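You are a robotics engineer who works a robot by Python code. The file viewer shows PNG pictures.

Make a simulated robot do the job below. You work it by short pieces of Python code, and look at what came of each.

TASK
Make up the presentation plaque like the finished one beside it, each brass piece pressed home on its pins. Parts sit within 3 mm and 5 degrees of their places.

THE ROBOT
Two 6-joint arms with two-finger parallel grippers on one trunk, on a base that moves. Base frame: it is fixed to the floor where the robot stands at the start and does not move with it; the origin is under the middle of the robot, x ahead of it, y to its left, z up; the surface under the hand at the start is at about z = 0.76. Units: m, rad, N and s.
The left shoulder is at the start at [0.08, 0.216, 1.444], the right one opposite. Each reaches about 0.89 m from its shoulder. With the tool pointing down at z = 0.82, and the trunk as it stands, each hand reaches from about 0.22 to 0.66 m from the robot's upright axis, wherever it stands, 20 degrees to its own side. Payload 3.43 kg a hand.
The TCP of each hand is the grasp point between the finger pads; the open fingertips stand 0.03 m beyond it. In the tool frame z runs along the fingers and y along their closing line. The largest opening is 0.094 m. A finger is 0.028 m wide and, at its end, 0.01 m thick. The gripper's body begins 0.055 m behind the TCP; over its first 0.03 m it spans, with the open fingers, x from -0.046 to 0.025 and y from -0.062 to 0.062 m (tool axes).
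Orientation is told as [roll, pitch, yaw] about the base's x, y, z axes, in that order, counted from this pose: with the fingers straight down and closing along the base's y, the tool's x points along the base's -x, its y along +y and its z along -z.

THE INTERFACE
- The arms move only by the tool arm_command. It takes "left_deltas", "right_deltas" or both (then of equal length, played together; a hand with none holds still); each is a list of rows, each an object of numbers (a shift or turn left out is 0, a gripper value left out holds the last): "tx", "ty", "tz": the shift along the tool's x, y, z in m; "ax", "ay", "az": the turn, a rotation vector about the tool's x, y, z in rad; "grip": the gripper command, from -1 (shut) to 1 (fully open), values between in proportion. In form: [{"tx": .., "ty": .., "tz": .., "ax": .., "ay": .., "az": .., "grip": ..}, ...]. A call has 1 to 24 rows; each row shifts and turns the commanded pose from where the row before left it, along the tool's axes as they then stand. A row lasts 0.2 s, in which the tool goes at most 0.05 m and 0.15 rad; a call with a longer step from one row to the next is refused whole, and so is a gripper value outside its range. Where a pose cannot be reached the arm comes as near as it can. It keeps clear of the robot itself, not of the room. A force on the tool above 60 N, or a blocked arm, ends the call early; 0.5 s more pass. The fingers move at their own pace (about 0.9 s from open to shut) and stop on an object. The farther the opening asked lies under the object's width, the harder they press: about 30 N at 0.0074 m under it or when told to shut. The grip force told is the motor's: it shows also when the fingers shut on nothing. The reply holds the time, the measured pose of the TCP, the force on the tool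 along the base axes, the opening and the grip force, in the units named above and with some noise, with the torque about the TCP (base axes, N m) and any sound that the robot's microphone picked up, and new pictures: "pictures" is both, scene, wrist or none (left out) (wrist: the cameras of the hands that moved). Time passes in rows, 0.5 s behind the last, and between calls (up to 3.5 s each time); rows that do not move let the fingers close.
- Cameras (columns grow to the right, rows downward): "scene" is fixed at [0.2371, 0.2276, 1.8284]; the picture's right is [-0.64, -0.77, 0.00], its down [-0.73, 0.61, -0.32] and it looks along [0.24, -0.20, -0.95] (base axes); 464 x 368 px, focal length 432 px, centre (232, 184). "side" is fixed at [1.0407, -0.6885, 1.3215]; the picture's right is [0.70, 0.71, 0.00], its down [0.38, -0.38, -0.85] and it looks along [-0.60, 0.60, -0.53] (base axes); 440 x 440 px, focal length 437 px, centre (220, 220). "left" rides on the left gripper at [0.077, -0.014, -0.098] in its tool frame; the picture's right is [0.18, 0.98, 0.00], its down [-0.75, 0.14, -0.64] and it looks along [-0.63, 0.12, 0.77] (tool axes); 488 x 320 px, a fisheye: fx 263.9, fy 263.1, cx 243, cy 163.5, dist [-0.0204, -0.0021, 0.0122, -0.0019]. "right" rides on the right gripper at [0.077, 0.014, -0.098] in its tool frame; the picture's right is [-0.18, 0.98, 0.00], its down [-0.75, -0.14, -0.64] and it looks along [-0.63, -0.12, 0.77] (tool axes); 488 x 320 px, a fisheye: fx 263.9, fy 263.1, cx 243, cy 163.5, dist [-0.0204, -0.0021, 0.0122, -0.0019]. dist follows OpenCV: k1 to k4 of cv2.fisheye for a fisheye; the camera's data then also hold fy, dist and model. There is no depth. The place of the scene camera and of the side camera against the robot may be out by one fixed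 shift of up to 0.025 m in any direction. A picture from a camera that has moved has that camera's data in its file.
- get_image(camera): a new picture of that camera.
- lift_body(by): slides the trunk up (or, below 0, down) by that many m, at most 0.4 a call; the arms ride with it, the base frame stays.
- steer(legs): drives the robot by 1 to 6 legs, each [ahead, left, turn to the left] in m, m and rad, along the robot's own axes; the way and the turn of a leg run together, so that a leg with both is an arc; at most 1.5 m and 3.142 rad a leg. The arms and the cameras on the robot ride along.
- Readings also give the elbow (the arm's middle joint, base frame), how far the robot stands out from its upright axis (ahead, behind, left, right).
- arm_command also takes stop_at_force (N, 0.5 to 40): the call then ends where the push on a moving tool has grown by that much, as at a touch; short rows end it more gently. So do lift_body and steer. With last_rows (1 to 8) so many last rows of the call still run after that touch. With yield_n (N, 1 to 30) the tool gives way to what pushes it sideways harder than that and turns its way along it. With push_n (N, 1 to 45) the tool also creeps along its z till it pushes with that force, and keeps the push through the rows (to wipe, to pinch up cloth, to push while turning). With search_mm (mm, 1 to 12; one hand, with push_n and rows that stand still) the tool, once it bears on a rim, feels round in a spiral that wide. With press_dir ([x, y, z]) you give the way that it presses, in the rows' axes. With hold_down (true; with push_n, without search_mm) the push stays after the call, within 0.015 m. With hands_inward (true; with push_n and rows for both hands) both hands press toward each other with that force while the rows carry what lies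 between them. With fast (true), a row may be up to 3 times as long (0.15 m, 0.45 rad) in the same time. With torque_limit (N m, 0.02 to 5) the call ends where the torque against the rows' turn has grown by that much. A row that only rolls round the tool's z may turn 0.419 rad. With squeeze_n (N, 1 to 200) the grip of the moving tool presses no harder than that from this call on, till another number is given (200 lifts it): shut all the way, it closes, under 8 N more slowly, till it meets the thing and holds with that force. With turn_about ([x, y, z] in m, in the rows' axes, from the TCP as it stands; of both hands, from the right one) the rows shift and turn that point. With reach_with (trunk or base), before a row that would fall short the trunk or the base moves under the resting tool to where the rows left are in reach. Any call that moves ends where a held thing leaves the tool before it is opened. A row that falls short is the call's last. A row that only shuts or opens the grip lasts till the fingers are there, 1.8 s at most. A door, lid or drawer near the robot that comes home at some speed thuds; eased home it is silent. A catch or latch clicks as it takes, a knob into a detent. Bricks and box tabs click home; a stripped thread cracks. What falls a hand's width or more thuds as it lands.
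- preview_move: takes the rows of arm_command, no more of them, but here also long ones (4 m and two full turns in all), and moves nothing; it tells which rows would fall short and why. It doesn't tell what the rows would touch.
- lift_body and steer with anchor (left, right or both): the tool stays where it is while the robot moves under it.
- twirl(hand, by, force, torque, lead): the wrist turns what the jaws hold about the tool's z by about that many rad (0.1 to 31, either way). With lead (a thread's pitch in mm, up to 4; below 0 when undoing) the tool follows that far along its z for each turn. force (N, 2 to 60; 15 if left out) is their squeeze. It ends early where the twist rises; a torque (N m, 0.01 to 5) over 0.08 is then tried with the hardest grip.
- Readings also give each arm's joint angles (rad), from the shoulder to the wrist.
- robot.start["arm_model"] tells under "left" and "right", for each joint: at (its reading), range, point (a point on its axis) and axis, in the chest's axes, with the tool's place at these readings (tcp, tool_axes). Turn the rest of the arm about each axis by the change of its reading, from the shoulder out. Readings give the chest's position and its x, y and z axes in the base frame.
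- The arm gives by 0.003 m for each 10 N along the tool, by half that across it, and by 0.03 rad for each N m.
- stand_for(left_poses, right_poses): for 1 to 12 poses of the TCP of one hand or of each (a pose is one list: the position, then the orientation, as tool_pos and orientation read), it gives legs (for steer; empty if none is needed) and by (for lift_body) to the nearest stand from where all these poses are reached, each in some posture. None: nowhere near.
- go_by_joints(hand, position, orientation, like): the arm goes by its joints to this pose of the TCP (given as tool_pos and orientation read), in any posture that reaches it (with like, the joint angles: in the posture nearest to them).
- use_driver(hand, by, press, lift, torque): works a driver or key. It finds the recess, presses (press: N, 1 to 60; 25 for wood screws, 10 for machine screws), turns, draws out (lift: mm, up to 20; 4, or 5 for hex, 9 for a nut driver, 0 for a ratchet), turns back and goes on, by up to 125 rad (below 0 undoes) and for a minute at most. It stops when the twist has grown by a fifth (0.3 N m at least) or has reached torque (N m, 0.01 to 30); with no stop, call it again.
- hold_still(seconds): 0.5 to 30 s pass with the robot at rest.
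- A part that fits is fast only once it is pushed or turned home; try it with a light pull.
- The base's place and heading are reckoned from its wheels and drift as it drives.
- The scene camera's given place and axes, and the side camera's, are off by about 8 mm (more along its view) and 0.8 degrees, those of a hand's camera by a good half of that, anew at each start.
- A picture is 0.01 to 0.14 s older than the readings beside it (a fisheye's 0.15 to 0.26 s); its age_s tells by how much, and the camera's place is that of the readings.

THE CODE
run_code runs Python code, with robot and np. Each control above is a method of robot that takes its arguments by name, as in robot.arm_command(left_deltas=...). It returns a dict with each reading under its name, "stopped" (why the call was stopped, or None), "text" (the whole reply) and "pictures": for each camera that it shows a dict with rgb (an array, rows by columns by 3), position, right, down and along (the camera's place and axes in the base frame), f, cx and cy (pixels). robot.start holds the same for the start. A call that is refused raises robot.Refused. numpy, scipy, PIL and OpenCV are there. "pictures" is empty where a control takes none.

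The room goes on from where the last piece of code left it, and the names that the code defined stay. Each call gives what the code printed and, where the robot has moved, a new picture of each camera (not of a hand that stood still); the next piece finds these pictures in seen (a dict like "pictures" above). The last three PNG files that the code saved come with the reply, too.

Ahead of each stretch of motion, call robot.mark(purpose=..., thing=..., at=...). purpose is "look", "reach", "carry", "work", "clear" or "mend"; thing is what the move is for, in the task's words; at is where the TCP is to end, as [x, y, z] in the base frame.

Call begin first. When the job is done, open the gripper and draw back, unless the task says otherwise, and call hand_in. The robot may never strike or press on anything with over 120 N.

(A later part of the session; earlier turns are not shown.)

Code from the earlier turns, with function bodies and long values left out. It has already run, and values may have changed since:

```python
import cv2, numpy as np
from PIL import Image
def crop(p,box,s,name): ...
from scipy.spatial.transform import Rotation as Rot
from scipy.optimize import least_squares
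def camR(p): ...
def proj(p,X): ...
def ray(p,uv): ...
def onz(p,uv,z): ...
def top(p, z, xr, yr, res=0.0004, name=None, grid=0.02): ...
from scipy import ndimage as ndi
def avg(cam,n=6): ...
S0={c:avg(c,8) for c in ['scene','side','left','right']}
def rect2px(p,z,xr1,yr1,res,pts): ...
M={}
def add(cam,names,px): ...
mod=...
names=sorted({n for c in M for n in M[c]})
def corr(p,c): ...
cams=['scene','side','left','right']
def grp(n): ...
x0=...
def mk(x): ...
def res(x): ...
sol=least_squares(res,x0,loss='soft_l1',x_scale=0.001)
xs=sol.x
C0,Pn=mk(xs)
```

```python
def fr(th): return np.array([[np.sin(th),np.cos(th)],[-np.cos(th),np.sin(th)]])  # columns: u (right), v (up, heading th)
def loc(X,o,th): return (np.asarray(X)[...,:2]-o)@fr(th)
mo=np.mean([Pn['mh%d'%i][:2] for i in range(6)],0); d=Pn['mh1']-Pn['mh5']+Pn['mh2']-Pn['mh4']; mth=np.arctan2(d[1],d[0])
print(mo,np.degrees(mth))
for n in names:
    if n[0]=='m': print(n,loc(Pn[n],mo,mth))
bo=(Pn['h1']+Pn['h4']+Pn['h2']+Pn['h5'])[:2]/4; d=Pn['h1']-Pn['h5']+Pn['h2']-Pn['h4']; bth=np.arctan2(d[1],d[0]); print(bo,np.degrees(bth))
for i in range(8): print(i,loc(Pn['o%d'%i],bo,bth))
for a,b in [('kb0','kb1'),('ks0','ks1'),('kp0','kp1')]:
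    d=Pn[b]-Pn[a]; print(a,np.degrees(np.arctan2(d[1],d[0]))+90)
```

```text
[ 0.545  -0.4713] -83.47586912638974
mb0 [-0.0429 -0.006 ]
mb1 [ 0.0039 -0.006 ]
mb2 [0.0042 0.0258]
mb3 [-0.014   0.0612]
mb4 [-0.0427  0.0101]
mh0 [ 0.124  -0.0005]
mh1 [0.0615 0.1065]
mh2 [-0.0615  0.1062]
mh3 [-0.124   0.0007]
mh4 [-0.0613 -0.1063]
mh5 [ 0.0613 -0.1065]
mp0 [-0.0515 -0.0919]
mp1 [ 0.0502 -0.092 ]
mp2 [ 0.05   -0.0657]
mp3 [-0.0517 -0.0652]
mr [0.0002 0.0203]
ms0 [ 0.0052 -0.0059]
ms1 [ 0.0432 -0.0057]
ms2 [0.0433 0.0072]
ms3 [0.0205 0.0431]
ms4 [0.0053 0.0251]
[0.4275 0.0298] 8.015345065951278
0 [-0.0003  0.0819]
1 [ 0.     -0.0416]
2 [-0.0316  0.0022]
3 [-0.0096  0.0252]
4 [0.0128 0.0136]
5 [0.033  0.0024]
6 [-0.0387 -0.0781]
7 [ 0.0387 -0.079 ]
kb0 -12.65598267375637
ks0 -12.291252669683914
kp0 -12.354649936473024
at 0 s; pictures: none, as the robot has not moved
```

```python
open('fit.py','w').write('''
import numpy as np, cv2
from scipy import ndimage as ndi
from scipy.spatial.transform import Rotation as Rot
from scipy.optimize import least_squares
''')
# parameters: name -> [value, prior mean, prior sd]
PAR={}
def par(n,v,sd=None,mu=None):
    v=np.atleast_1d(np.array(v,float)); PAR[n]=dict(v=v,mu=v.copy() if mu is None else np.atleast_1d(np.array(mu,float))*np.ones_like(v),sd=None if sd is None else np.ones_like(v)*sd)
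def V(): return {k:p['v'] for k,p in PAR.items()}
for i,c in enumerate(cams):
    par('c_'+c,xs[6*i:6*i+6],np.array([.005]*3+[.008]*3) if i<2 else np.array([.003]*3+[.005]*3),0); par('bias_'+c,0,0.3)
par('shift',xs[24:27],0.012,0)
par('zp',0.7715,0.02); par('zk',0.774,0.02); par('h',0.008,0.003); par('hp',0.008,0.003)
par('hex',[0.123,0.114],0.01)
par('ring',[0.0675,0.0565],0.01); par('big',[0.0468,0.0315,0.018,0.067,0.016],0.01); par('small',[0.038,0.031,0.0153,0.049,0.013],0.01); par('plate',[0.051,0.0133],0.01)
par('L_ring',[0,0.0203],0.01); par('L_big',[0.004,-0.006],0.01); par('L_small',[0.0052,-0.006],0.01); par('L_plate',[0,-0.0785],0.01)
par('model',[*mo,mth],1); par('blank',[*bo,bth],1)
kth=np.radians(-12.4)
par('K_ring',[*Pn['kr'][:2],kth],np.array([1,1,0.01])); par('K_big',[*Pn['kb1'][:2],kth],1); par('K_small',[*Pn['ks0'][:2],kth],1)
par('K_plate',[*np.mean([Pn['kp%d'%i][:2] for i in range(4)],0),kth],1)
HO=np.array([loc(Pn['o%d'%i],bo,bth) for i in range(8)]); par('holes',HO.ravel(),0.01)
def poly(kind,v):
    if kind=='big':
        w,hm,a,H,hb=v['big']; return np.array([[-w,0],[0,0],[0,hm],[-a,H],[-w,hb]])
    if kind=='small':
        w,hm,a,H,hb=v['small']; return np.array([[0,0],[w,0],[w,hb],[a,H],[0,hm]])
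    if kind=='plate':
        a,b=v['plate']; return np.array([[-a,-b],[a,-b],[a,b],[-a,b]])
NS={'big':[12,8,10,14,4],'small':[10,4,10,6,8],'plate':[24,6,24,6]}
def edgepts(Q,ns,sgn=1,m=0.14):
    pts=[];tan=[]
    for i,n in enumerate(ns):
        a,b=Q[i],Q[(i+1)%len(Q)]; L=np.linalg.norm(b-a); mm=min(0.3,max(0.004/L,0.03)); t=np.linspace(mm,1-mm,n)[:,None]
        pts.append(a+(b-a)*t); tan.append(np.tile((b-a)/L*sgn,(n,1)))
    return np.vstack(pts),np.vstack(tan)
def outline(kind,v):
    if kind in NS: return edgepts(poly(kind,v),NS[kind])
    if kind=='ring':
        a=np.linspace(0,2*np.pi,72,endpoint=False); e=np.stack([np.cos(a),np.sin(a)],-1); t=np.stack([-np.sin(a),np.cos(a)],-1)
        return np.vstack([e*v['ring'][0],e*v['ring'][1]]),np.vstack([t,-t])
    if kind=='hex':
        a=np.arange(6)*np.pi/3; e=np.stack([np.cos(a),np.sin(a)],-1)
        p1,t1=edgepts(e*v['hex'][0],[20]*6); p2,t2=edgepts(e*v['hex'][1],[20]*6,-1)
        return np.vstack([p1,p2]),np.vstack([t1,t2])
def T2(x,y,z,th):
    T=np.eye(4); T[:2,:2]=fr(th); T[:3,3]=[x,y,z]; return T
def objT(o,v,view=None):
    # o=(kind, where)
    kind,where=o
    if where in('model','blank'):
        b=v[where]
        if kind=='hex': return T2(b[0],b[1],v['zp'][0],b[2])
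        xy=b[:2]+fr(b[2])@v['L_'+kind]; return T2(*xy,v['zp'][0]+v['hp' if kind=='plate' else 'h'][0],b[2])
    if where=='kit':
        k=v['K_'+kind]; return T2(k[0],k[1],v['zk'][0]+(v['hp'][0]-v['h'][0] if kind=='plate' else 0),k[2])
    if where.startswith('F'):   # free 6-dof pose in base frame
        k=v[where]; T=T2(k[0],k[1],k[2],k[3]); T[:3,:3]=T[:3,:3]@Rot.from_rotvec([k[4],k[5],0]).as_matrix(); return T
    if where.startswith('B'):   # plaque moved
        b=v[where]
        if kind=='hex': return T2(b[0],b[1],v['zp'][0],b[2])
def vcam(view,v):
    p=view['p']; c=view['cam']; cc=v['c_'+c]
    if 'jit' in view: cc=cc+v[view['jit']]
    q=corr(p,cc)
    if c in('scene','side'): q['position']=q['position']+v['shift']
    return q
def world(o,v,view=None):
    p,t=outline(o[0],v); T=objT(o,v,view)
    return p@T[:3,:2].T+T[:3,3], t@T[:3,:2].T
def chan(p):
    f=p['f32']; return f[...,0]*0.45+f[...,1]*0.55
def goldm(rgb):
    r,g,b=rgb[...,0],rgb[...,1],rgb[...,2]; return (r>120)&(g>0.62*r)&(b<0.68*r)&(r>g)
def measure(view,v,w=2.5):
    q=vcam(view,v); I=chan(view['p']); F=view['p']['f32']; view['m']={}
    H,W=I.shape
    for o in view['objs']:
        X,T=world(o,v,view); uv=proj(q,X); t=proj(q,X+T*1e-4)-uv; t/=np.linalg.norm(t,axis=1,keepdims=True)
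        n=np.stack([-t[:,1],t[:,0]],-1)   # outward (gold on the left when seen from above)
        s=np.arange(-w-1.5,w+1.51,0.25); prof=0
        for dt in(-0.7,0,0.7):
            g=uv[:,None]+n[:,None]*s[None,:,None]+t[:,None]*dt
            prof=prof+ndi.map_coordinates(view.setdefault('spl',ndi.spline_filter(I)),[g[...,1],g[...,0]],order=3,mode='nearest',prefilter=False)/3
        gr=-np.gradient(prof,0.25,axis=1); idx=[];tg=[];nn=[]
        for i in range(len(X)):
            if not(4<uv[i,0]<W-5 and 4<uv[i,1]<H-5): continue
            k=6+np.argmax(gr[i,6:-6])
            if gr[i,k]<14 or k<=6 or k>=len(s)-7: continue
            a=k
            while a>0 and gr[i,a-1]>0.45*gr[i,k] and k-a<8: a-=1
            b=k
            while b<len(s)-1 and gr[i,b+1]>0.45*gr[i,k] and b-k<8: b+=1
            ww=gr[i,a:b+1]-0.45*gr[i,k]; e=(ww*s[a:b+1]).sum()/ww.sum()
            pi=uv[i]+n[i]*(e-1.4); po=uv[i]+n[i]*(e+2.0)
            ci=F[int(np.clip(round(pi[1]),0,H-1)),int(np.clip(round(pi[0]),0,W-1))]; co=F[int(np.clip(round(po[1]),0,H-1)),int(np.clip(round(po[0]),0,W-1))]
            if not goldm(ci): continue
            if 'mask' in view and view['mask'][int(np.clip(round(po[1]),0,H-1)),int(np.clip(round(po[0]),0,W-1))]: continue
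            idx.append(i); tg.append(uv[i]+n[i]*e); nn.append(n[i])
        if idx: view['m'][o]=(np.array(idx),np.array(tg),np.array(nn))
def vres(view,v):
    q=vcam(view,v); r=[]
    for o,(idx,tg,nn) in view['m'].items():
        X,_=world(o,v,view); r.append((((tg-proj(q,X[idx]))*nn).sum(1)-v['bias_'+view['cam']][0])/view.get('sig',0.3))
    if view.get('holes'):
        T=objT(('hex',view.get('hw','blank')),v); Hh=v['holes'].reshape(8,2)@T[:3,:2].T+T[:3,3]
        ks=list(view['holes']); r.append(((proj(q,Hh[ks])-np.array([view['holes'][k] for k in ks]))/view.get('hsig',0.5)).ravel())
    return np.concatenate(r) if r else np.zeros(0)
EXTRA=[]
def solve(views,free=None,ws=(3,2,1.5),verbose=True):
    free=free or list(PAR); sl={}; k=0
    for n in free: sl[n]=slice(k,k+len(PAR[n]['v'])); k+=len(PAR[n]['v'])
    def tov(x):
        v=V(); v.update({n:x[s] for n,s in sl.items()}); return v
    def f(x):
        v=tov(x); r=[]
        for w in views:
            e=vres(w,v); r.append(np.sign(e)*np.sqrt(2.0*np.log1p(e*e/2.0)))
        r+=[(v[n]-PAR[n]['mu'])/PAR[n]['sd'] for n in free if PAR[n]['sd'] is not None]
        r+=[np.atleast_1d(e(v)) for e in EXTRA]
        return np.concatenate(r)
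    for w_ in ws:
        for w in views: measure(w,V(),w_)
        x=np.concatenate([PAR[n]['v'] for n in free])
        s=least_squares(f,x,x_scale=0.001,max_nfev=12)
        for n in free: PAR[n]['v']=s.x[sl[n]].copy()
    sd=np.sqrt(np.diag(np.linalg.pinv(s.jac.T@s.jac)))
    if verbose:
        for w in views:
            e=vres(w,V())*w.get('sig',0.3); print(w['name'],len(e),'rms px %.3f med %.3f'%(np.sqrt(np.mean(e**2)),np.median(abs(e))))
        for n in free:
            if not n.startswith('j_'): print(n,PAR[n]['v'],'+-',sd[sl[n]])
def overlay(view,name,box=None,s=3,extra=None):
    v=V(); q=vcam(view,v); im=view['p']['rgb']; box=box or (0,0,im.shape[1],im.shape[0])
    im=np.array(Image.fromarray(im).crop(box).resize(((box[2]-box[0])*s,(box[3]-box[1])*s),Image.BICUBIC))
    f=lambda uv:tuple(int(round(a)) for a in((uv[0]-box[0]+.5)*s-.5,(uv[1]-box[1]+.5)*s-.5))
    for o in view['objs']:
        X,_=world(o,v,view); used=set(view.get('m',{}).get(o,[[]])[0])
        for i,uv in enumerate(proj(q,X)):
            if np.all(abs(uv)<2000): cv2.circle(im,f(uv),1,(0,255,0) if i in used else (255,0,0),-1)
    T=objT(('hex',view.get('hw','blank')),v)
    for uv in proj(q,v['holes'].reshape(8,2)@T[:3,:2].T+T[:3,3]):
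        if np.all(abs(uv)<2000): cv2.drawMarker(im,f(uv),(0,255,255),cv2.MARKER_CROSS,5,1)
    if extra is not None:
        for uv in proj(q,extra): cv2.drawMarker(im,f(uv),(255,0,255),cv2.MARKER_CROSS,7,1)
    Image.fromarray(im).save(name)
KINDS=['big','small','plate','ring']
MOD=[('hex','model')]+[(k,'model') for k in KINDS]; KIT=[(k,'kit') for k in KINDS]; BL=[('hex','blank')]
VIEWS=[dict(name='scene0',cam='scene',p=S0['scene'],objs=MOD+KIT+BL),dict(name='side0',cam='side',p=S0['side'],objs=MOD+KIT+BL),
 dict(name='left0',cam='left',p=S0['left'],objs=KIT+BL),dict(name='right0',cam='right',p=S0['right'],objs=KIT+BL+MOD)]
for w in VIEWS: w['holes']={i:M[w['cam']]['o%d'%i] for i in range(8) if 'o%d'%i in M[w['cam']]}
import time; t0=time.time()
solve(VIEWS,ws=(2,1.5)); print(time.time()-t0)
overlay(VIEWS[0],'a.png',(60,20,410,340),3); overlay(VIEWS[1],'b.png',(10,140,420,420),3); overlay(VIEWS[3],'c.png',(0,0,488,200),3)
```

```text
scene0 1014 rms px 0.143 med 0.075
side0 1064 rms px 0.157 med 0.094
left0 244 rms px 0.170 med 0.091
right0 579 rms px 0.146 med 0.090
c_scene [-0.0009 -0.0011  0.0007 -0.0076  0.0027  0.0002] +- [0.0038 0.004  0.004  0.0011 0.0013 0.0025]
bias_scene [0.1481] +- [0.0194]
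c_side [-0.0019  0.0009  0.0014  0.0028 -0.0032 -0.0116] +- [0.0038 0.0042 0.004  0.0004 0.0022 0.0014]
bias_side [0.1847] +- [0.0199]
c_left [ 0.0016 -0.0023 -0.0007  0.0013  0.0001 -0.0061] +- [0.0023 0.0021 0.0021 0.0016 0.0021 0.0022]
bias_left [0.3424] +- [0.0359]
c_right [-0.0003  0.003   0.0006  0.0053  0.0034  0.0131] +- [0.0022 0.0021 0.0021 0.0008 0.0017 0.002 ]
bias_right [0.4104] +- [0.0252]
shift [-0.0022 -0.006  -0.0106] +- [0.0043 0.0045 0.0044]
zp [0.7726] +- [0.0026]
zk [0.7763] +- [0.0026]
h [0.0094] +- [0.0001]
hp [0.0074] +- [0.0001]
hex [0.1224 0.1138] +- [0.0006 0.0005]
ring [0.0662 0.0571] +- [0.0003 0.0003]
big [0.0455 0.0326 0.0175 0.0663 0.0158] +- [0.0003 0.0005 0.0003 0.0004 0.0004]
small [0.0363 0.0288 0.0142 0.0483 0.0137] +- [0.0003 0.0005 0.0003 0.0004 0.0005]
plate [0.0502 0.0126] +- [0.0003 0.0001]
L_ring [-0.0001  0.0206] +- [0.0001 0.0001]
L_big [ 0.0033 -0.0056] +- [0.0002 0.0001]
L_small [ 0.006  -0.0056] +- [0.0002 0.0002]
L_plate [ 0.0001 -0.0786] +- [0.0002 0.0004]
model [ 0.546  -0.4696 -1.4538] +- [0.0029 0.004  0.0028]
blank [0.4266 0.0314 0.1458] +- [0.0022 0.0024 0.0028]
K_ring [ 0.5616  0.3099 -0.2164] +- [0.0023 0.0022 0.01  ]
K_big [ 0.4219  0.356  -0.2081] +- [0.0021 0.0022 0.0053]
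K_small [ 0.4227  0.3112 -0.217 ] +- [0.0021 0.0021 0.008 ]
K_plate [ 0.3684  0.3513 -0.2119] +- [0.0021 0.0022 0.0046]
holes [ 0.0001  0.0818  0.0001 -0.0417 -0.0313  0.0024 -0.0093  0.0253  0.013   0.0137  0.0332  0.0024 -0.0387 -0.0781  0.0388 -0.0792] +- [0.0006 0.0007 0.0011 0.001  0.0006 0.0006 0.0006 0.0006 0.0006 0.0006 0.0006 0.0006 0.0011 0.0011 0.0011 0.001 ]
41.671308517456055
at 0 s; pictures: a.png, b.png, c.png
```

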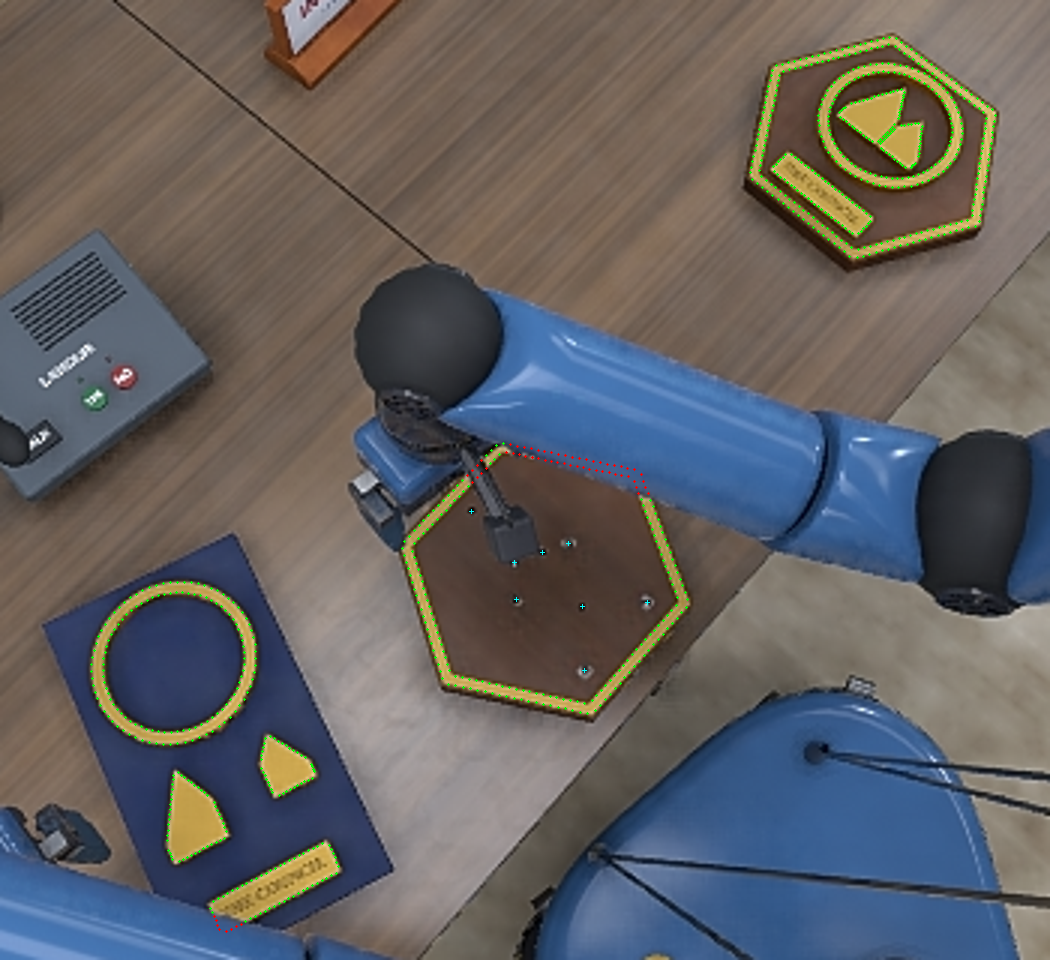

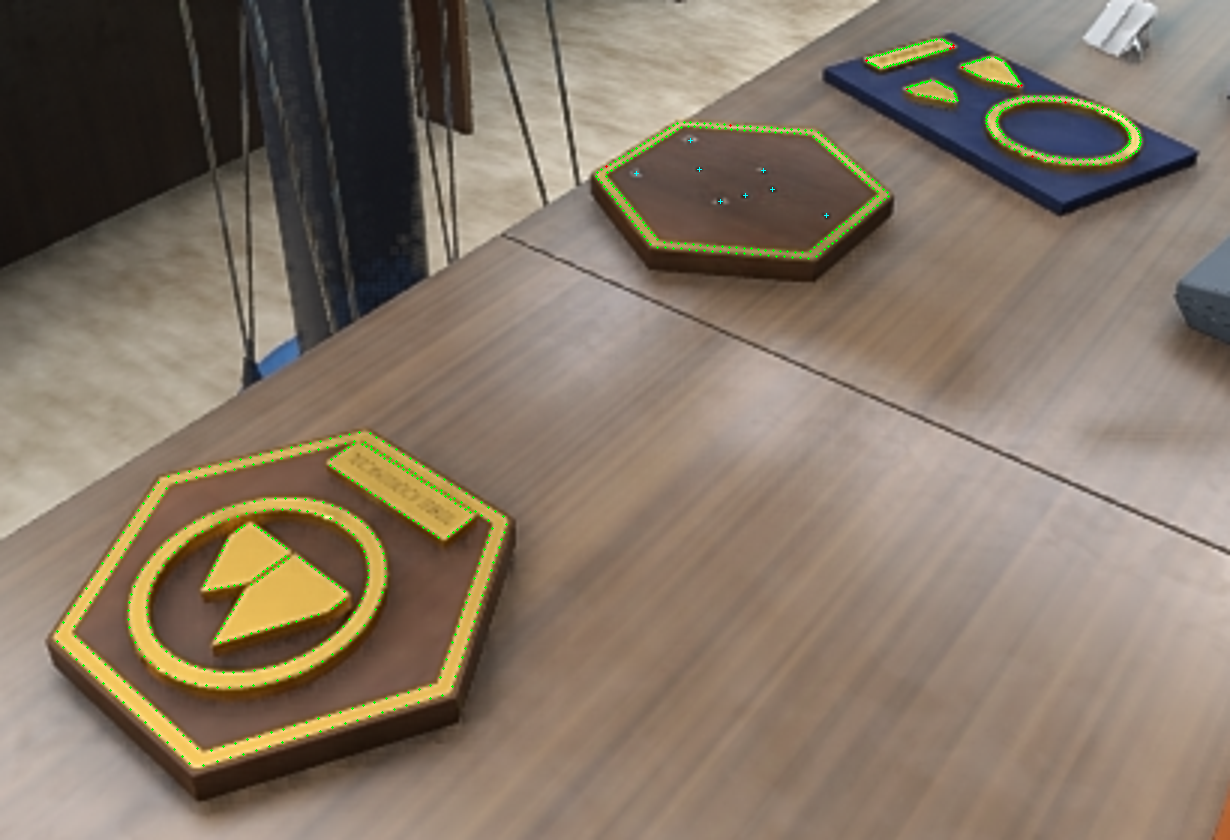

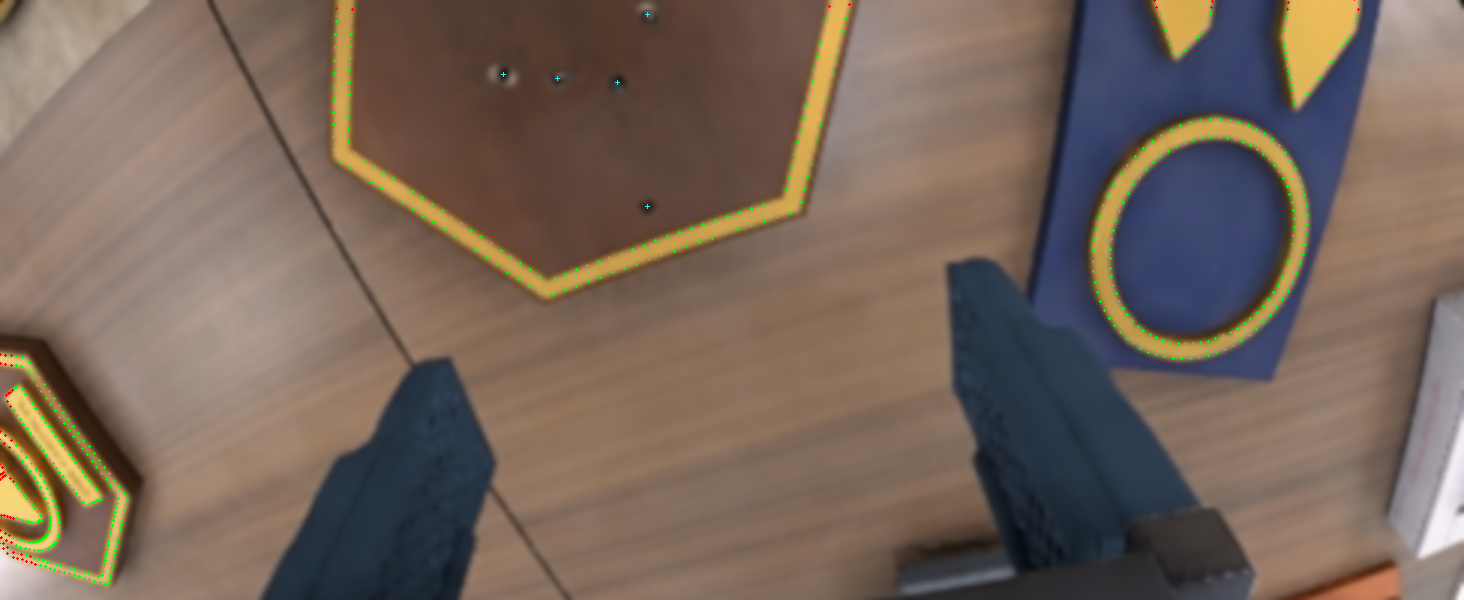

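```python
import os; print(os.cpu_count())
R0=np.diag([-1.,1,-1])
def toolR(rpy): return Rot.from_euler('xyz',rpy).as_matrix()@R0
st=robot.start
def toolT(r,h):
    T=np.eye(4); T[:3,:3]=toolR(r[h+'_orientation']); T[:3,3]=r[h+'_tool_pos']; return T
def fingerpts(T,w):
    P_=np.array([[x,s*(w/2+y),z] for s in(1,-1) for x in(-.014,.014) for y,z in((0,.03),(.01,.03),(0,0.0))]); return P_@T[:3,:3].T+T[:3,3]
overlay(VIEWS[1],'a.png',(255,20,410,145),8,extra=np.vstack([fingerpts(toolT(st,h),0.094) for h in('left','right')]))
overlay(VIEWS[2],'b.png',(40,60,420,240),4,extra=fingerpts(toolT(st,'left'),0.094))
overlay(VIEWS[3],'c.png',(60,60,440,240),4,extra=fingerpts(toolT(st,'right'),0.094))
for h in('left','right'):
    T=toolT(st,h); p=S0[h]; print(T[:3,:3].T@(p['position']-T[:3,3]), T[:3,:3].T@camR(p))
```

```text
2
[ 0.0766 -0.0133 -0.0984] [[ 0.1836 -0.7546 -0.6299]
 [ 0.983   0.1398  0.1191]
 [-0.0018 -0.6411  0.7675]]
[ 0.0774  0.0156 -0.0964] [[-0.1869 -0.7534 -0.6304]
 [ 0.9824 -0.1438 -0.1194]
 [-0.0006 -0.6417  0.767 ]]
at 0 s; pictures: a.png, b.png, c.png
```

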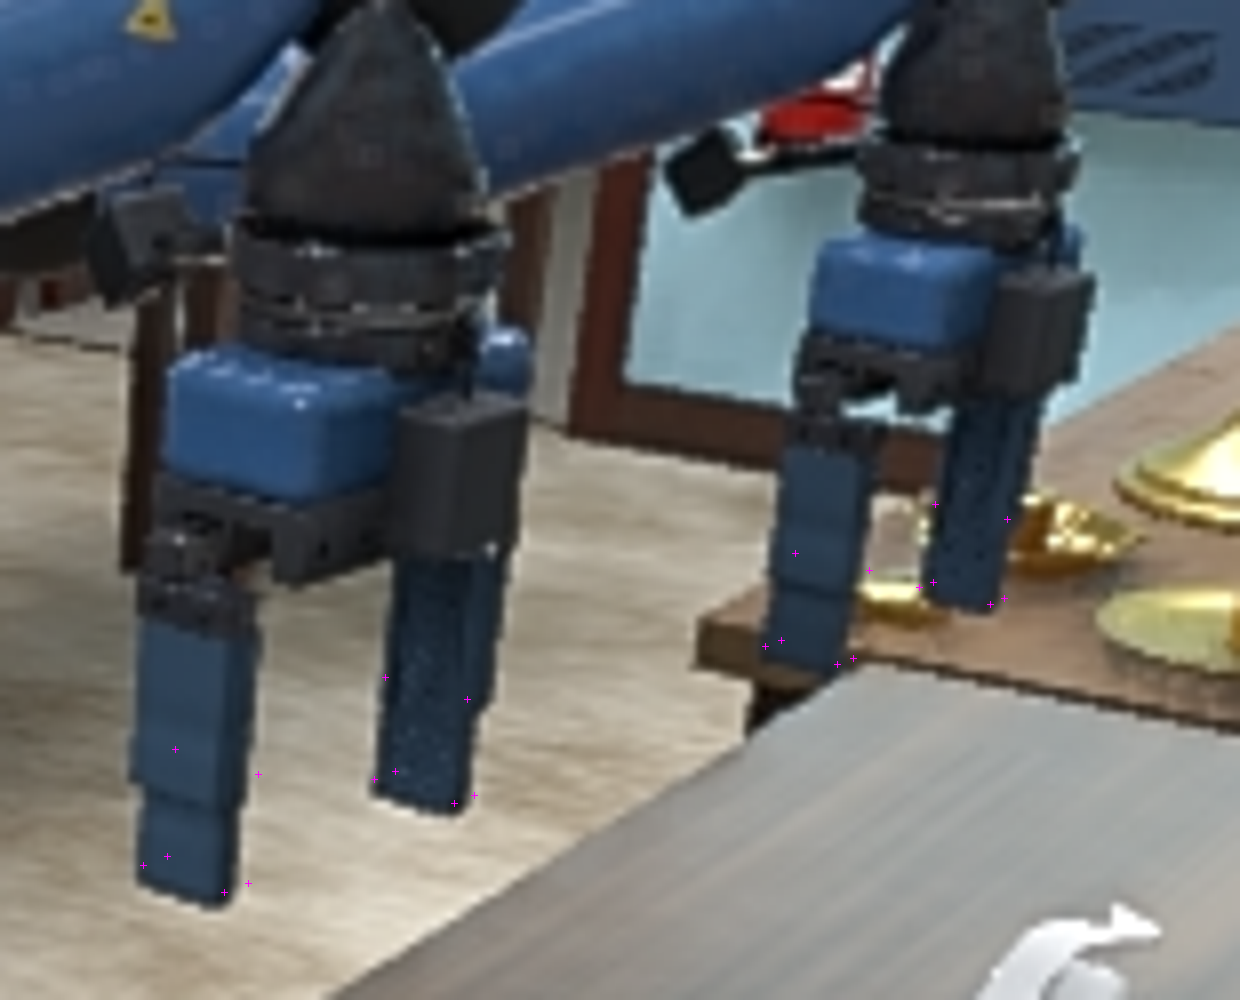

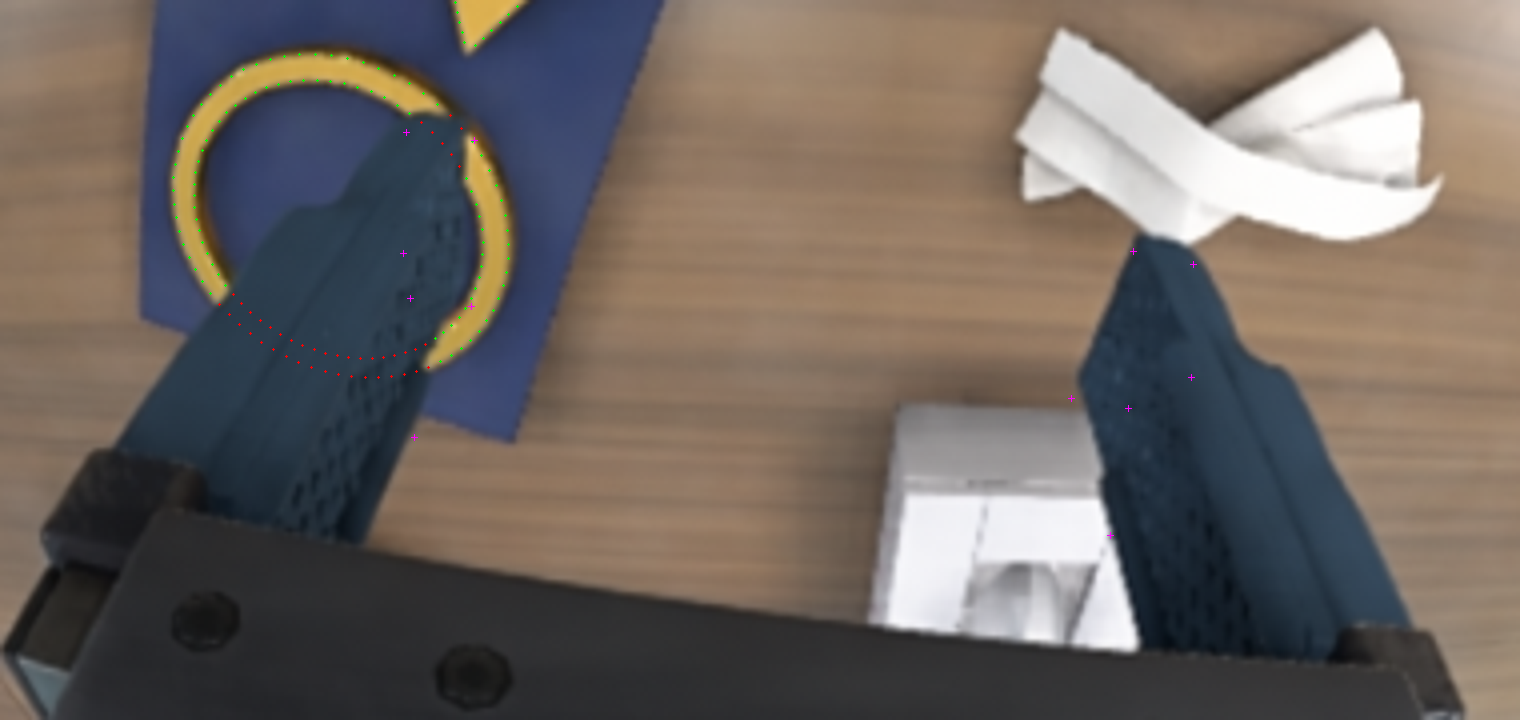

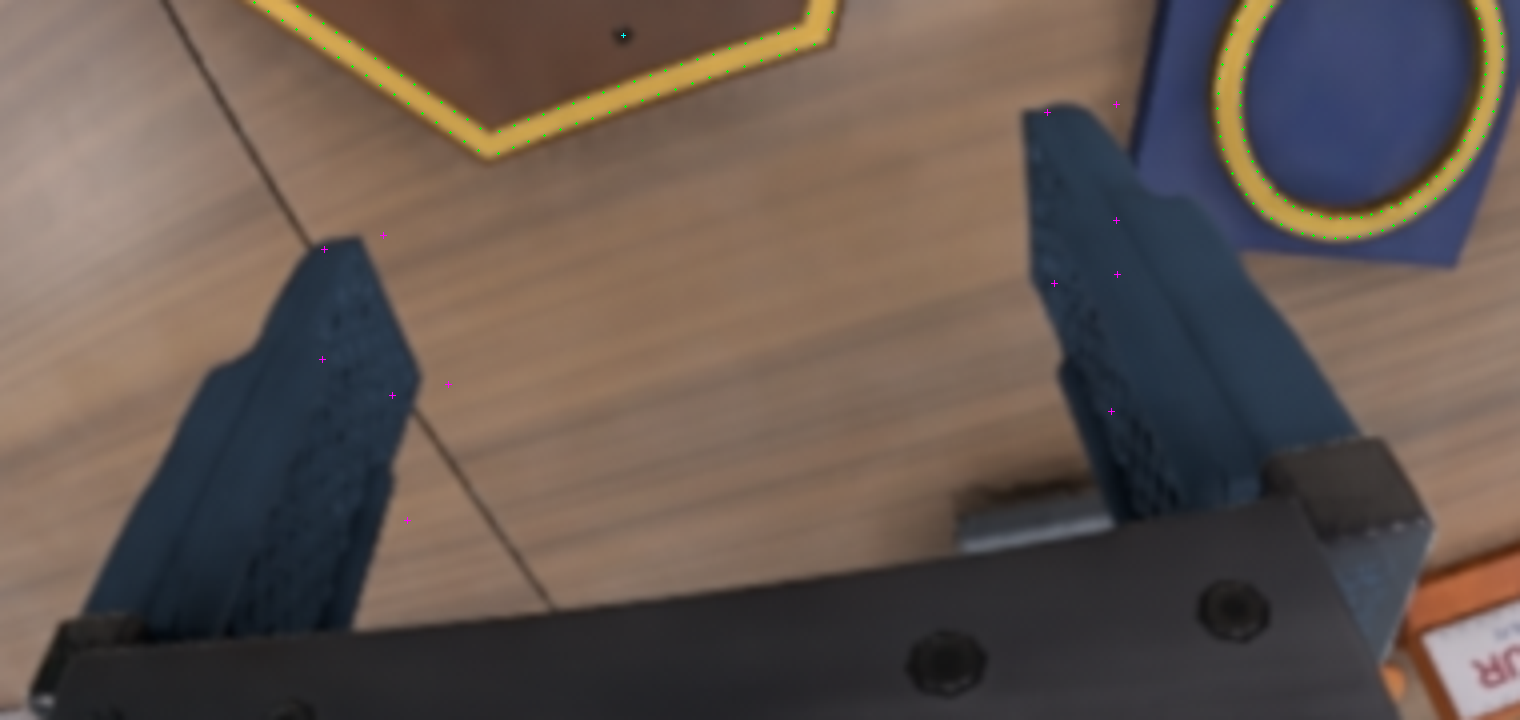

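```python
from scipy.spatial.transform import Slerp
CAMOFF={'left':np.array([0.077,-0.014,-0.098]),'right':np.array([0.077,0.014,-0.098])}
# nominal mount rotation (tool <- camera), symmetric mean of both
_l=toolR(st['left_orientation']).T@camR(S0['left']); _r=toolR(st['right_orientation']).T@camR(S0['right'])
_m=(_l+np.diag([1,-1,1])@_r@np.diag([-1,1,1]))/2; U,_,Vt=np.linalg.svd(_m); _m=U@Vt
CAMROT={'left':_m,'right':np.diag([1,-1,1])@_m@np.diag([-1,1,1])}
def toolcam(h,v):
    p=dict(S0[h]); p['position']=CAMOFF[h]; p['right'],p['down'],p['along']=CAMROT[h].T; return corr(p,v['c_'+h])
def c2p(box,s,pts): return (np.array(pts,float)+.5)/s-.5+np.array(box[:2])
FT={'left':([[.014,-.047,.03],[.014,.047,.03],[-.014,.047,.03]],c2p((40,60),4,[(468,116),(1141,234),(1078,378)])),
    'right':([[.014,-.047,.03],[-.014,-.047,.03],[.014,.047,.03],[-.014,.047,.03]],c2p((60,60),4,[(360,236),(422,377),(1021,111),(1030,278)]))}
par('ftip',[0,0],0.001)   # width and length corrections of the finger
def ftres(v):
    r=[]
    for h,(X,uv) in FT.items():
        X=np.array(X); X=X+np.stack([np.sign(X[:,0])*v['ftip'][0],0*X[:,0],0*X[:,0]+v['ftip'][1]],-1)
        r.append(((proj(toolcam(h,v),X)-uv)/0.8).ravel())
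    return np.concatenate(r)
EXTRA[:]=[ftres]
for i,w in enumerate(VIEWS[2:]):
    w['jit']='j_'+w['name']; par(w['jit'],np.zeros(6),np.array([.001]*3+[.0015]*3))
t0=time.time(); solve(VIEWS,ws=(1.5,)); print(time.time()-t0, ftres(V())*0.8)

def mkT(p,R):
    T=np.eye(4); T[:3,:3]=R; T[:3,3]=p; return T
def down(yaw): return toolR([0,0,yaw])
def rows_from(T0,Ts,grips=None):
    rows=[]; T=T0
    for i,Tn in enumerate(Ts):
        t=T[:3,:3].T@(Tn[:3,3]-T[:3,3]); a=Rot.from_matrix(T[:3,:3].T@Tn[:3,:3]).as_rotvec()
        r=dict(tx=t[0],ty=t[1],tz=t[2],ax=a[0],ay=a[1],az=a[2]); r={k:float(x) for k,x in r.items()}
        if grips is not None and grips[i] is not None: r['grip']=float(grips[i])
        rows.append(r); T=Tn
    return rows
def path(T0,T1,ctrl=(),vmax=0.042,wmax=0.135,nmin=3,rot=(0,1)):
    # Bezier through control points, eased
    from math import comb
    Pc=np.array([T0[:3,3],*ctrl,T1[:3,3]]); n=len(Pc)-1; s=np.linspace(0,1,400)
    B=sum(comb(n,i)*(s**i*(1-s)**(n-i))[:,None]*Pc[i] for i in range(n+1)); L=np.r_[0,np.cumsum(np.linalg.norm(np.diff(B,axis=0),axis=1))]
    rv=Rot.from_matrix(T0[:3,:3].T@T1[:3,:3]).as_rotvec()
    for N in range(nmin,25):
        t=np.arange(N+1)/N; e=0.75*(3*t**2-2*t**3)+0.25*t; er=np.clip((e-rot[0])/(rot[1]-rot[0]),0,1)
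        if np.diff(e).max()*L[-1]<=vmax and np.diff(er).max()*np.linalg.norm(rv)<=wmax: break
    return [mkT([np.interp(a*L[-1],L,B[:,k]) for k in range(3)] if L[-1]>1e-9 else Pc[0],T0[:3,:3]@Rot.from_rotvec(rv*b).as_matrix()) for a,b in zip(e[1:],er[1:])]
def gcmd(w): return float(np.clip(w/0.047-1,-1,1))
v=V(); bT=objT(('hex','blank'),v)
Rr=down(v['blank'][2]+np.pi/2); 
ax=bT[:3,1]
Rr=Rot.from_rotvec(ax*np.radians(45)).as_matrix()@Rr
camp=(bT@np.array([0.275,0.0,0.125,1]))[:3]; TR=mkT(camp-Rr@CAMOFF['right'],Rr); print(TR)
TR0=toolT(st,'right'); PR=path(TR0,TR,ctrl=[[0.47,-0.10,1.0]]); rowsR=rows_from(TR0,PR); print(len(rowsR))
print(robot.preview_move(right_deltas=rowsR)['text'])
kT=objT(('big','kit'),v); g=(kT@np.array([-0.021,0.033,0,1]))[:3]
TL=mkT([g[0],g[1],0.87],down(v['K_big'][2]-np.pi/2)); TL0=toolT(st,'left'); PL=path(TL0,TL); rowsL=rows_from(TL0,PL); print(len(rowsL),TL)
print(robot.preview_move(left_deltas=rowsL)['text'])
```

```text
scene0 1014 rms px 0.143 med 0.075
side0 1064 rms px 0.157 med 0.093
left0 244 rms px 0.169 med 0.091
right0 578 rms px 0.146 med 0.090
c_scene [-0.0013 -0.0039  0.0038 -0.0073  0.0029  0.0015] +- [0.0036 0.0037 0.0037 0.0011 0.0012 0.002 ]
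bias_scene [0.1476] +- [0.0194]
c_side [-0.0019 -0.0026  0.0042  0.0028 -0.0021 -0.011 ] +- [0.0037 0.0038 0.0037 0.0004 0.0018 0.0012]
bias_side [0.1844] +- [0.0199]
c_left [ 0.0021  0.001   0.0025  0.0011 -0.0004 -0.0047] +- [0.0004 0.0007 0.001  0.0021 0.0022 0.0021]
bias_left [0.3427] +- [0.0359]
c_right [0.005  0.0022 0.0018 0.005  0.0028 0.0129] +- [0.0004 0.0007 0.0009 0.0016 0.0019 0.0019]
bias_right [0.4092] +- [0.0252]
shift [-0.0019 -0.0001 -0.0145] +- [0.0038 0.0038 0.0039]
zp [0.7738] +- [0.0017]
zk [0.7774] +- [0.0016]
h [0.0094] +- [0.0001]
hp [0.0073] +- [0.0001]
hex [0.1216 0.113 ] +- [0.0004 0.0004]
ring [0.0658 0.0568] +- [0.0002 0.0002]
big [0.0452 0.0324 0.0174 0.0659 0.0157] +- [0.0002 0.0004 0.0002 0.0004 0.0004]
small [0.036  0.0287 0.0141 0.048  0.0136] +- [0.0002 0.0005 0.0003 0.0003 0.0005]
plate [0.0498 0.0125] +- [0.0002 0.0001]
L_ring [-0.0001  0.0204] +- [0.0001 0.0001]
L_big [ 0.0032 -0.0055] +- [0.0002 0.0001]
L_small [ 0.006  -0.0056] +- [0.0002 0.0001]
L_plate [ 0.0001 -0.078 ] +- [0.0002 0.0003]
model [ 0.5468 -0.4615 -1.4551] +- [0.0018 0.0025 0.0022]
blank [0.4287 0.0363 0.1446] +- [0.001  0.0011 0.0023]
K_ring [ 0.5632  0.3128 -0.2163] +- [0.001  0.0008 0.01  ]
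K_big [ 0.4245  0.3588 -0.2093] +- [0.0009 0.0008 0.005 ]
K_small [ 0.4252  0.3142 -0.2186] +- [0.0009 0.0008 0.0078]
K_plate [ 0.3714  0.3542 -0.2132] +- [0.0009 0.0009 0.0043]
holes [ 0.0001  0.0813  0.0001 -0.0414 -0.0311  0.0024 -0.0092  0.0252  0.013   0.0136  0.033   0.0024 -0.0384 -0.0776  0.0385 -0.0787] +- [0.0006 0.0006 0.0011 0.001  0.0005 0.0006 0.0006 0.0006 0.0006 0.0006 0.0006 0.0006 0.0011 0.001  0.0011 0.001 ]
ftip [-0.0005 -0.0002] +- [0.0002 0.0009]
13.649726867675781 [ 0.0827  0.6874 -0.4459 -0.4088  0.1486  0.1677 -0.1321 -0.4051  0.3413  0.3594  0.1057 -0.0717  0.1093 -0.2867]
[[ 0.1019 -0.9896 -0.1019  0.4644]
 [-0.6997 -0.1441  0.6997 -0.1114]
 [-0.7071 -0.     -0.7071  0.8839]
 [ 0.      0.      0.      1.    ]]
19
every row is in reach
19 [[ 0.2078  0.9782  0.      0.4612]
 [ 0.9782 -0.2078  0.      0.3725]
 [ 0.      0.     -1.      0.87  ]
 [ 0.      0.      0.      1.    ]]
every row is in reach
at 0 s; pictures: scene, side
```

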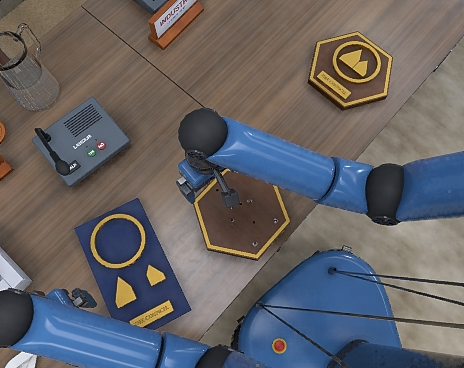

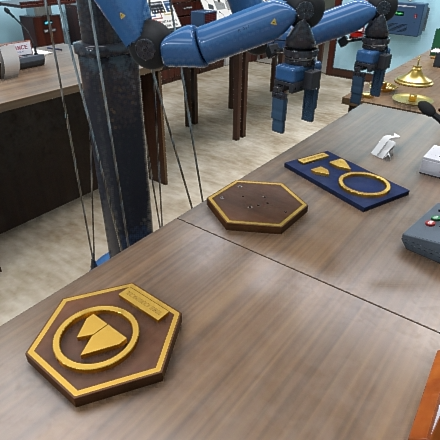

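```python
LOG=[]
def show(r,h):
    LOG.append(r)
    print('t',r['t'],'stopped',r['stopped'],'|',h,r[h+'_tool_pos'],r[h+'_orientation'],'F',r[h+'_ft_force'],'M',r[h+'_moment'],'w',r[h+'_gripper_width'],'g',r[h+'_grasp_force'])
robot.mark(purpose='clear',thing='presentation plaque',at=TR[:3,3].tolist())
r=robot.arm_command(right_deltas=rowsR); show(r,'right')
robot.mark(purpose='reach',thing='large brass peak',at=TL[:3,3].tolist())
gr=np.interp(np.arange(len(PL)),[0,len(PL)*0.6],[1,gcmd(0.074)])
r=robot.arm_command(left_deltas=rows_from(TL0,PL,gr)); show(r,'left'); print(r['text'])
CMD={'left':TL,'right':TR}
```

```text
t 4.2 stopped None | right [0.4644, -0.1092, 0.8845] [0.003, -0.79, 1.708] F [-0.4, -0.7, -0.2] M [0.02, -0.02, 0.0] w 0.0939 g 0.0
t 8.4 stopped None | left [0.46, 0.3713, 0.868] [-0.002, 0.0, -1.782] F [0.3, -0.3, 0.9] M [0.01, 0.02, 0.02] w 0.074 g 0.1
t: 8.4
left_tool_pos: [0.46, 0.3713, 0.868]
left_orientation: [-0.002, 0.0, -1.782]
left_ft_force: [0.3, -0.3, 0.9]
left_moment: [0.01, 0.02, 0.02]
left_gripper_width: 0.074
left_grasp_force: 0.1
left_joint angles: [0.391, 0.154, 0.0, 1.478, 0.0, -1.634, -2.175]
left_elbow: [0.164, 0.2496, 1.0913]
right_tool_pos: [0.4641, -0.1092, 0.8845]
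right_orientation: [0.005, -0.786, 1.706]
right_ft_force: [0.3, -0.6, 0.6]
right_moment: [0.01, 0.01, -0.02]
right_gripper_width: 0.0939
right_grasp_force: 0.1
right_joint angles: [0.094, 0.157, 0.0, 1.333, 0.764, -1.681, -1.791]
right_elbow: [0.17, -0.2212, 1.0903]
left joints allow a turn about the tool's z of: [0.698, -5.061]
trunk travel left (down, up): [-0.775, 0.065]
robot x, y, heading: [-0.0015, 0.0036, 0.004]
stands out: [0.535, 0.332, 0.476, 0.308]
chest position: [0.0016, -0.0011, 1.4431]
chest axes: [[1.0, 0.0, -0.0002], [0.0, 1.0, 0.0], [0.0002, 0.0, 1.0]]
at 8 s; pictures: scene, right, left, side
```

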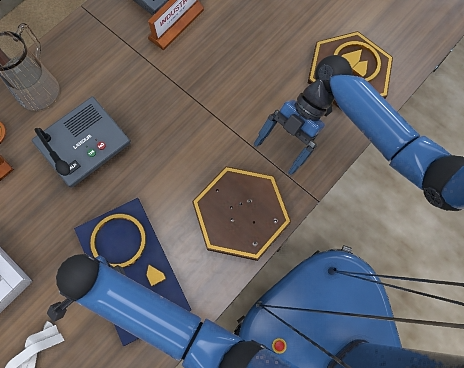

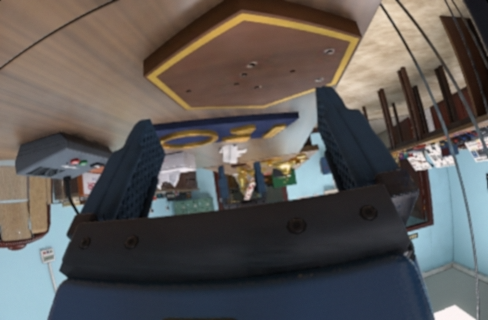

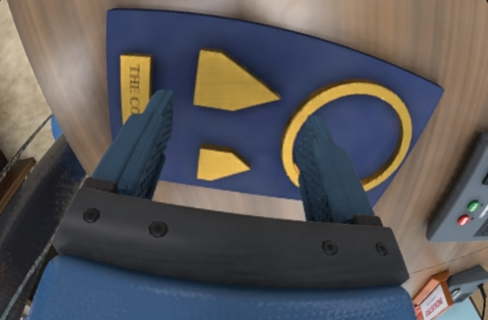

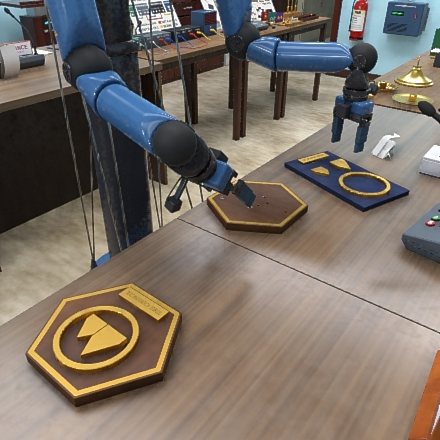

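```python
def tool_from_cam(p,h):
    R=camR(p)@CAMROT[h].T; return mkT(p['position']-R@CAMOFF[h],R)
def fmt(T): return 'p '+str(T[:3,3])+' rpy '+str(Rot.from_matrix(T[:3,:3]@R0.T).as_euler('xyz'))
def addview(name,cam,objs,n=4,lst=None,**k):
    p=avg(cam,n); w=dict(name=name,cam=cam,p=p,objs=objs,**k)
    if cam in('left','right'):
        w['jit']='j_'+name; par(w['jit'],np.zeros(6),np.array([.0007]*3+[.0015]*3)); print(name,'tool by cam',fmt(tool_from_cam(p,cam)),'sd',p['sd'])
    (VIEWS if lst is None else lst).append(w); return w
print(fmt(TL),fmt(TR))
wl=addview('left1','left',KIT); wr=addview('right1','right',BL); ws_=addview('scene1','scene',BL)
a=robot.get_image(camera='left')['pictures']['left']; b=robot.get_image(camera='left')['pictures']['left']; print(np.std(a['rgb'].astype(float)-b['rgb']),a['position'],b['position'])
for w in(wl,wr): measure(w,V(),4)
overlay(wl,'a.png',(80,0,460,220),4); overlay(wr,'b.png',(120,0,380,180),5)
```

```text
p [0.4612 0.3725 0.87  ] rpy [ 0.      0.     -1.7801] p [ 0.4644 -0.1114  0.8839] rpy [ 0.     -0.7854  1.7154]
left1 tool by cam p [0.4589 0.3719 0.8675] rpy [-0.0023 -0.0016 -1.7836] sd [0. 0. 0.]
right1 tool by cam p [ 0.464  -0.1104  0.8842] rpy [ 0.0049 -0.7864  1.7069] sd [0. 0. 0.]
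1.309637048525718 [0.4617 0.4502 0.9654] [0.4617 0.4502 0.9654]
at 8 s; pictures: a.png, b.png
```

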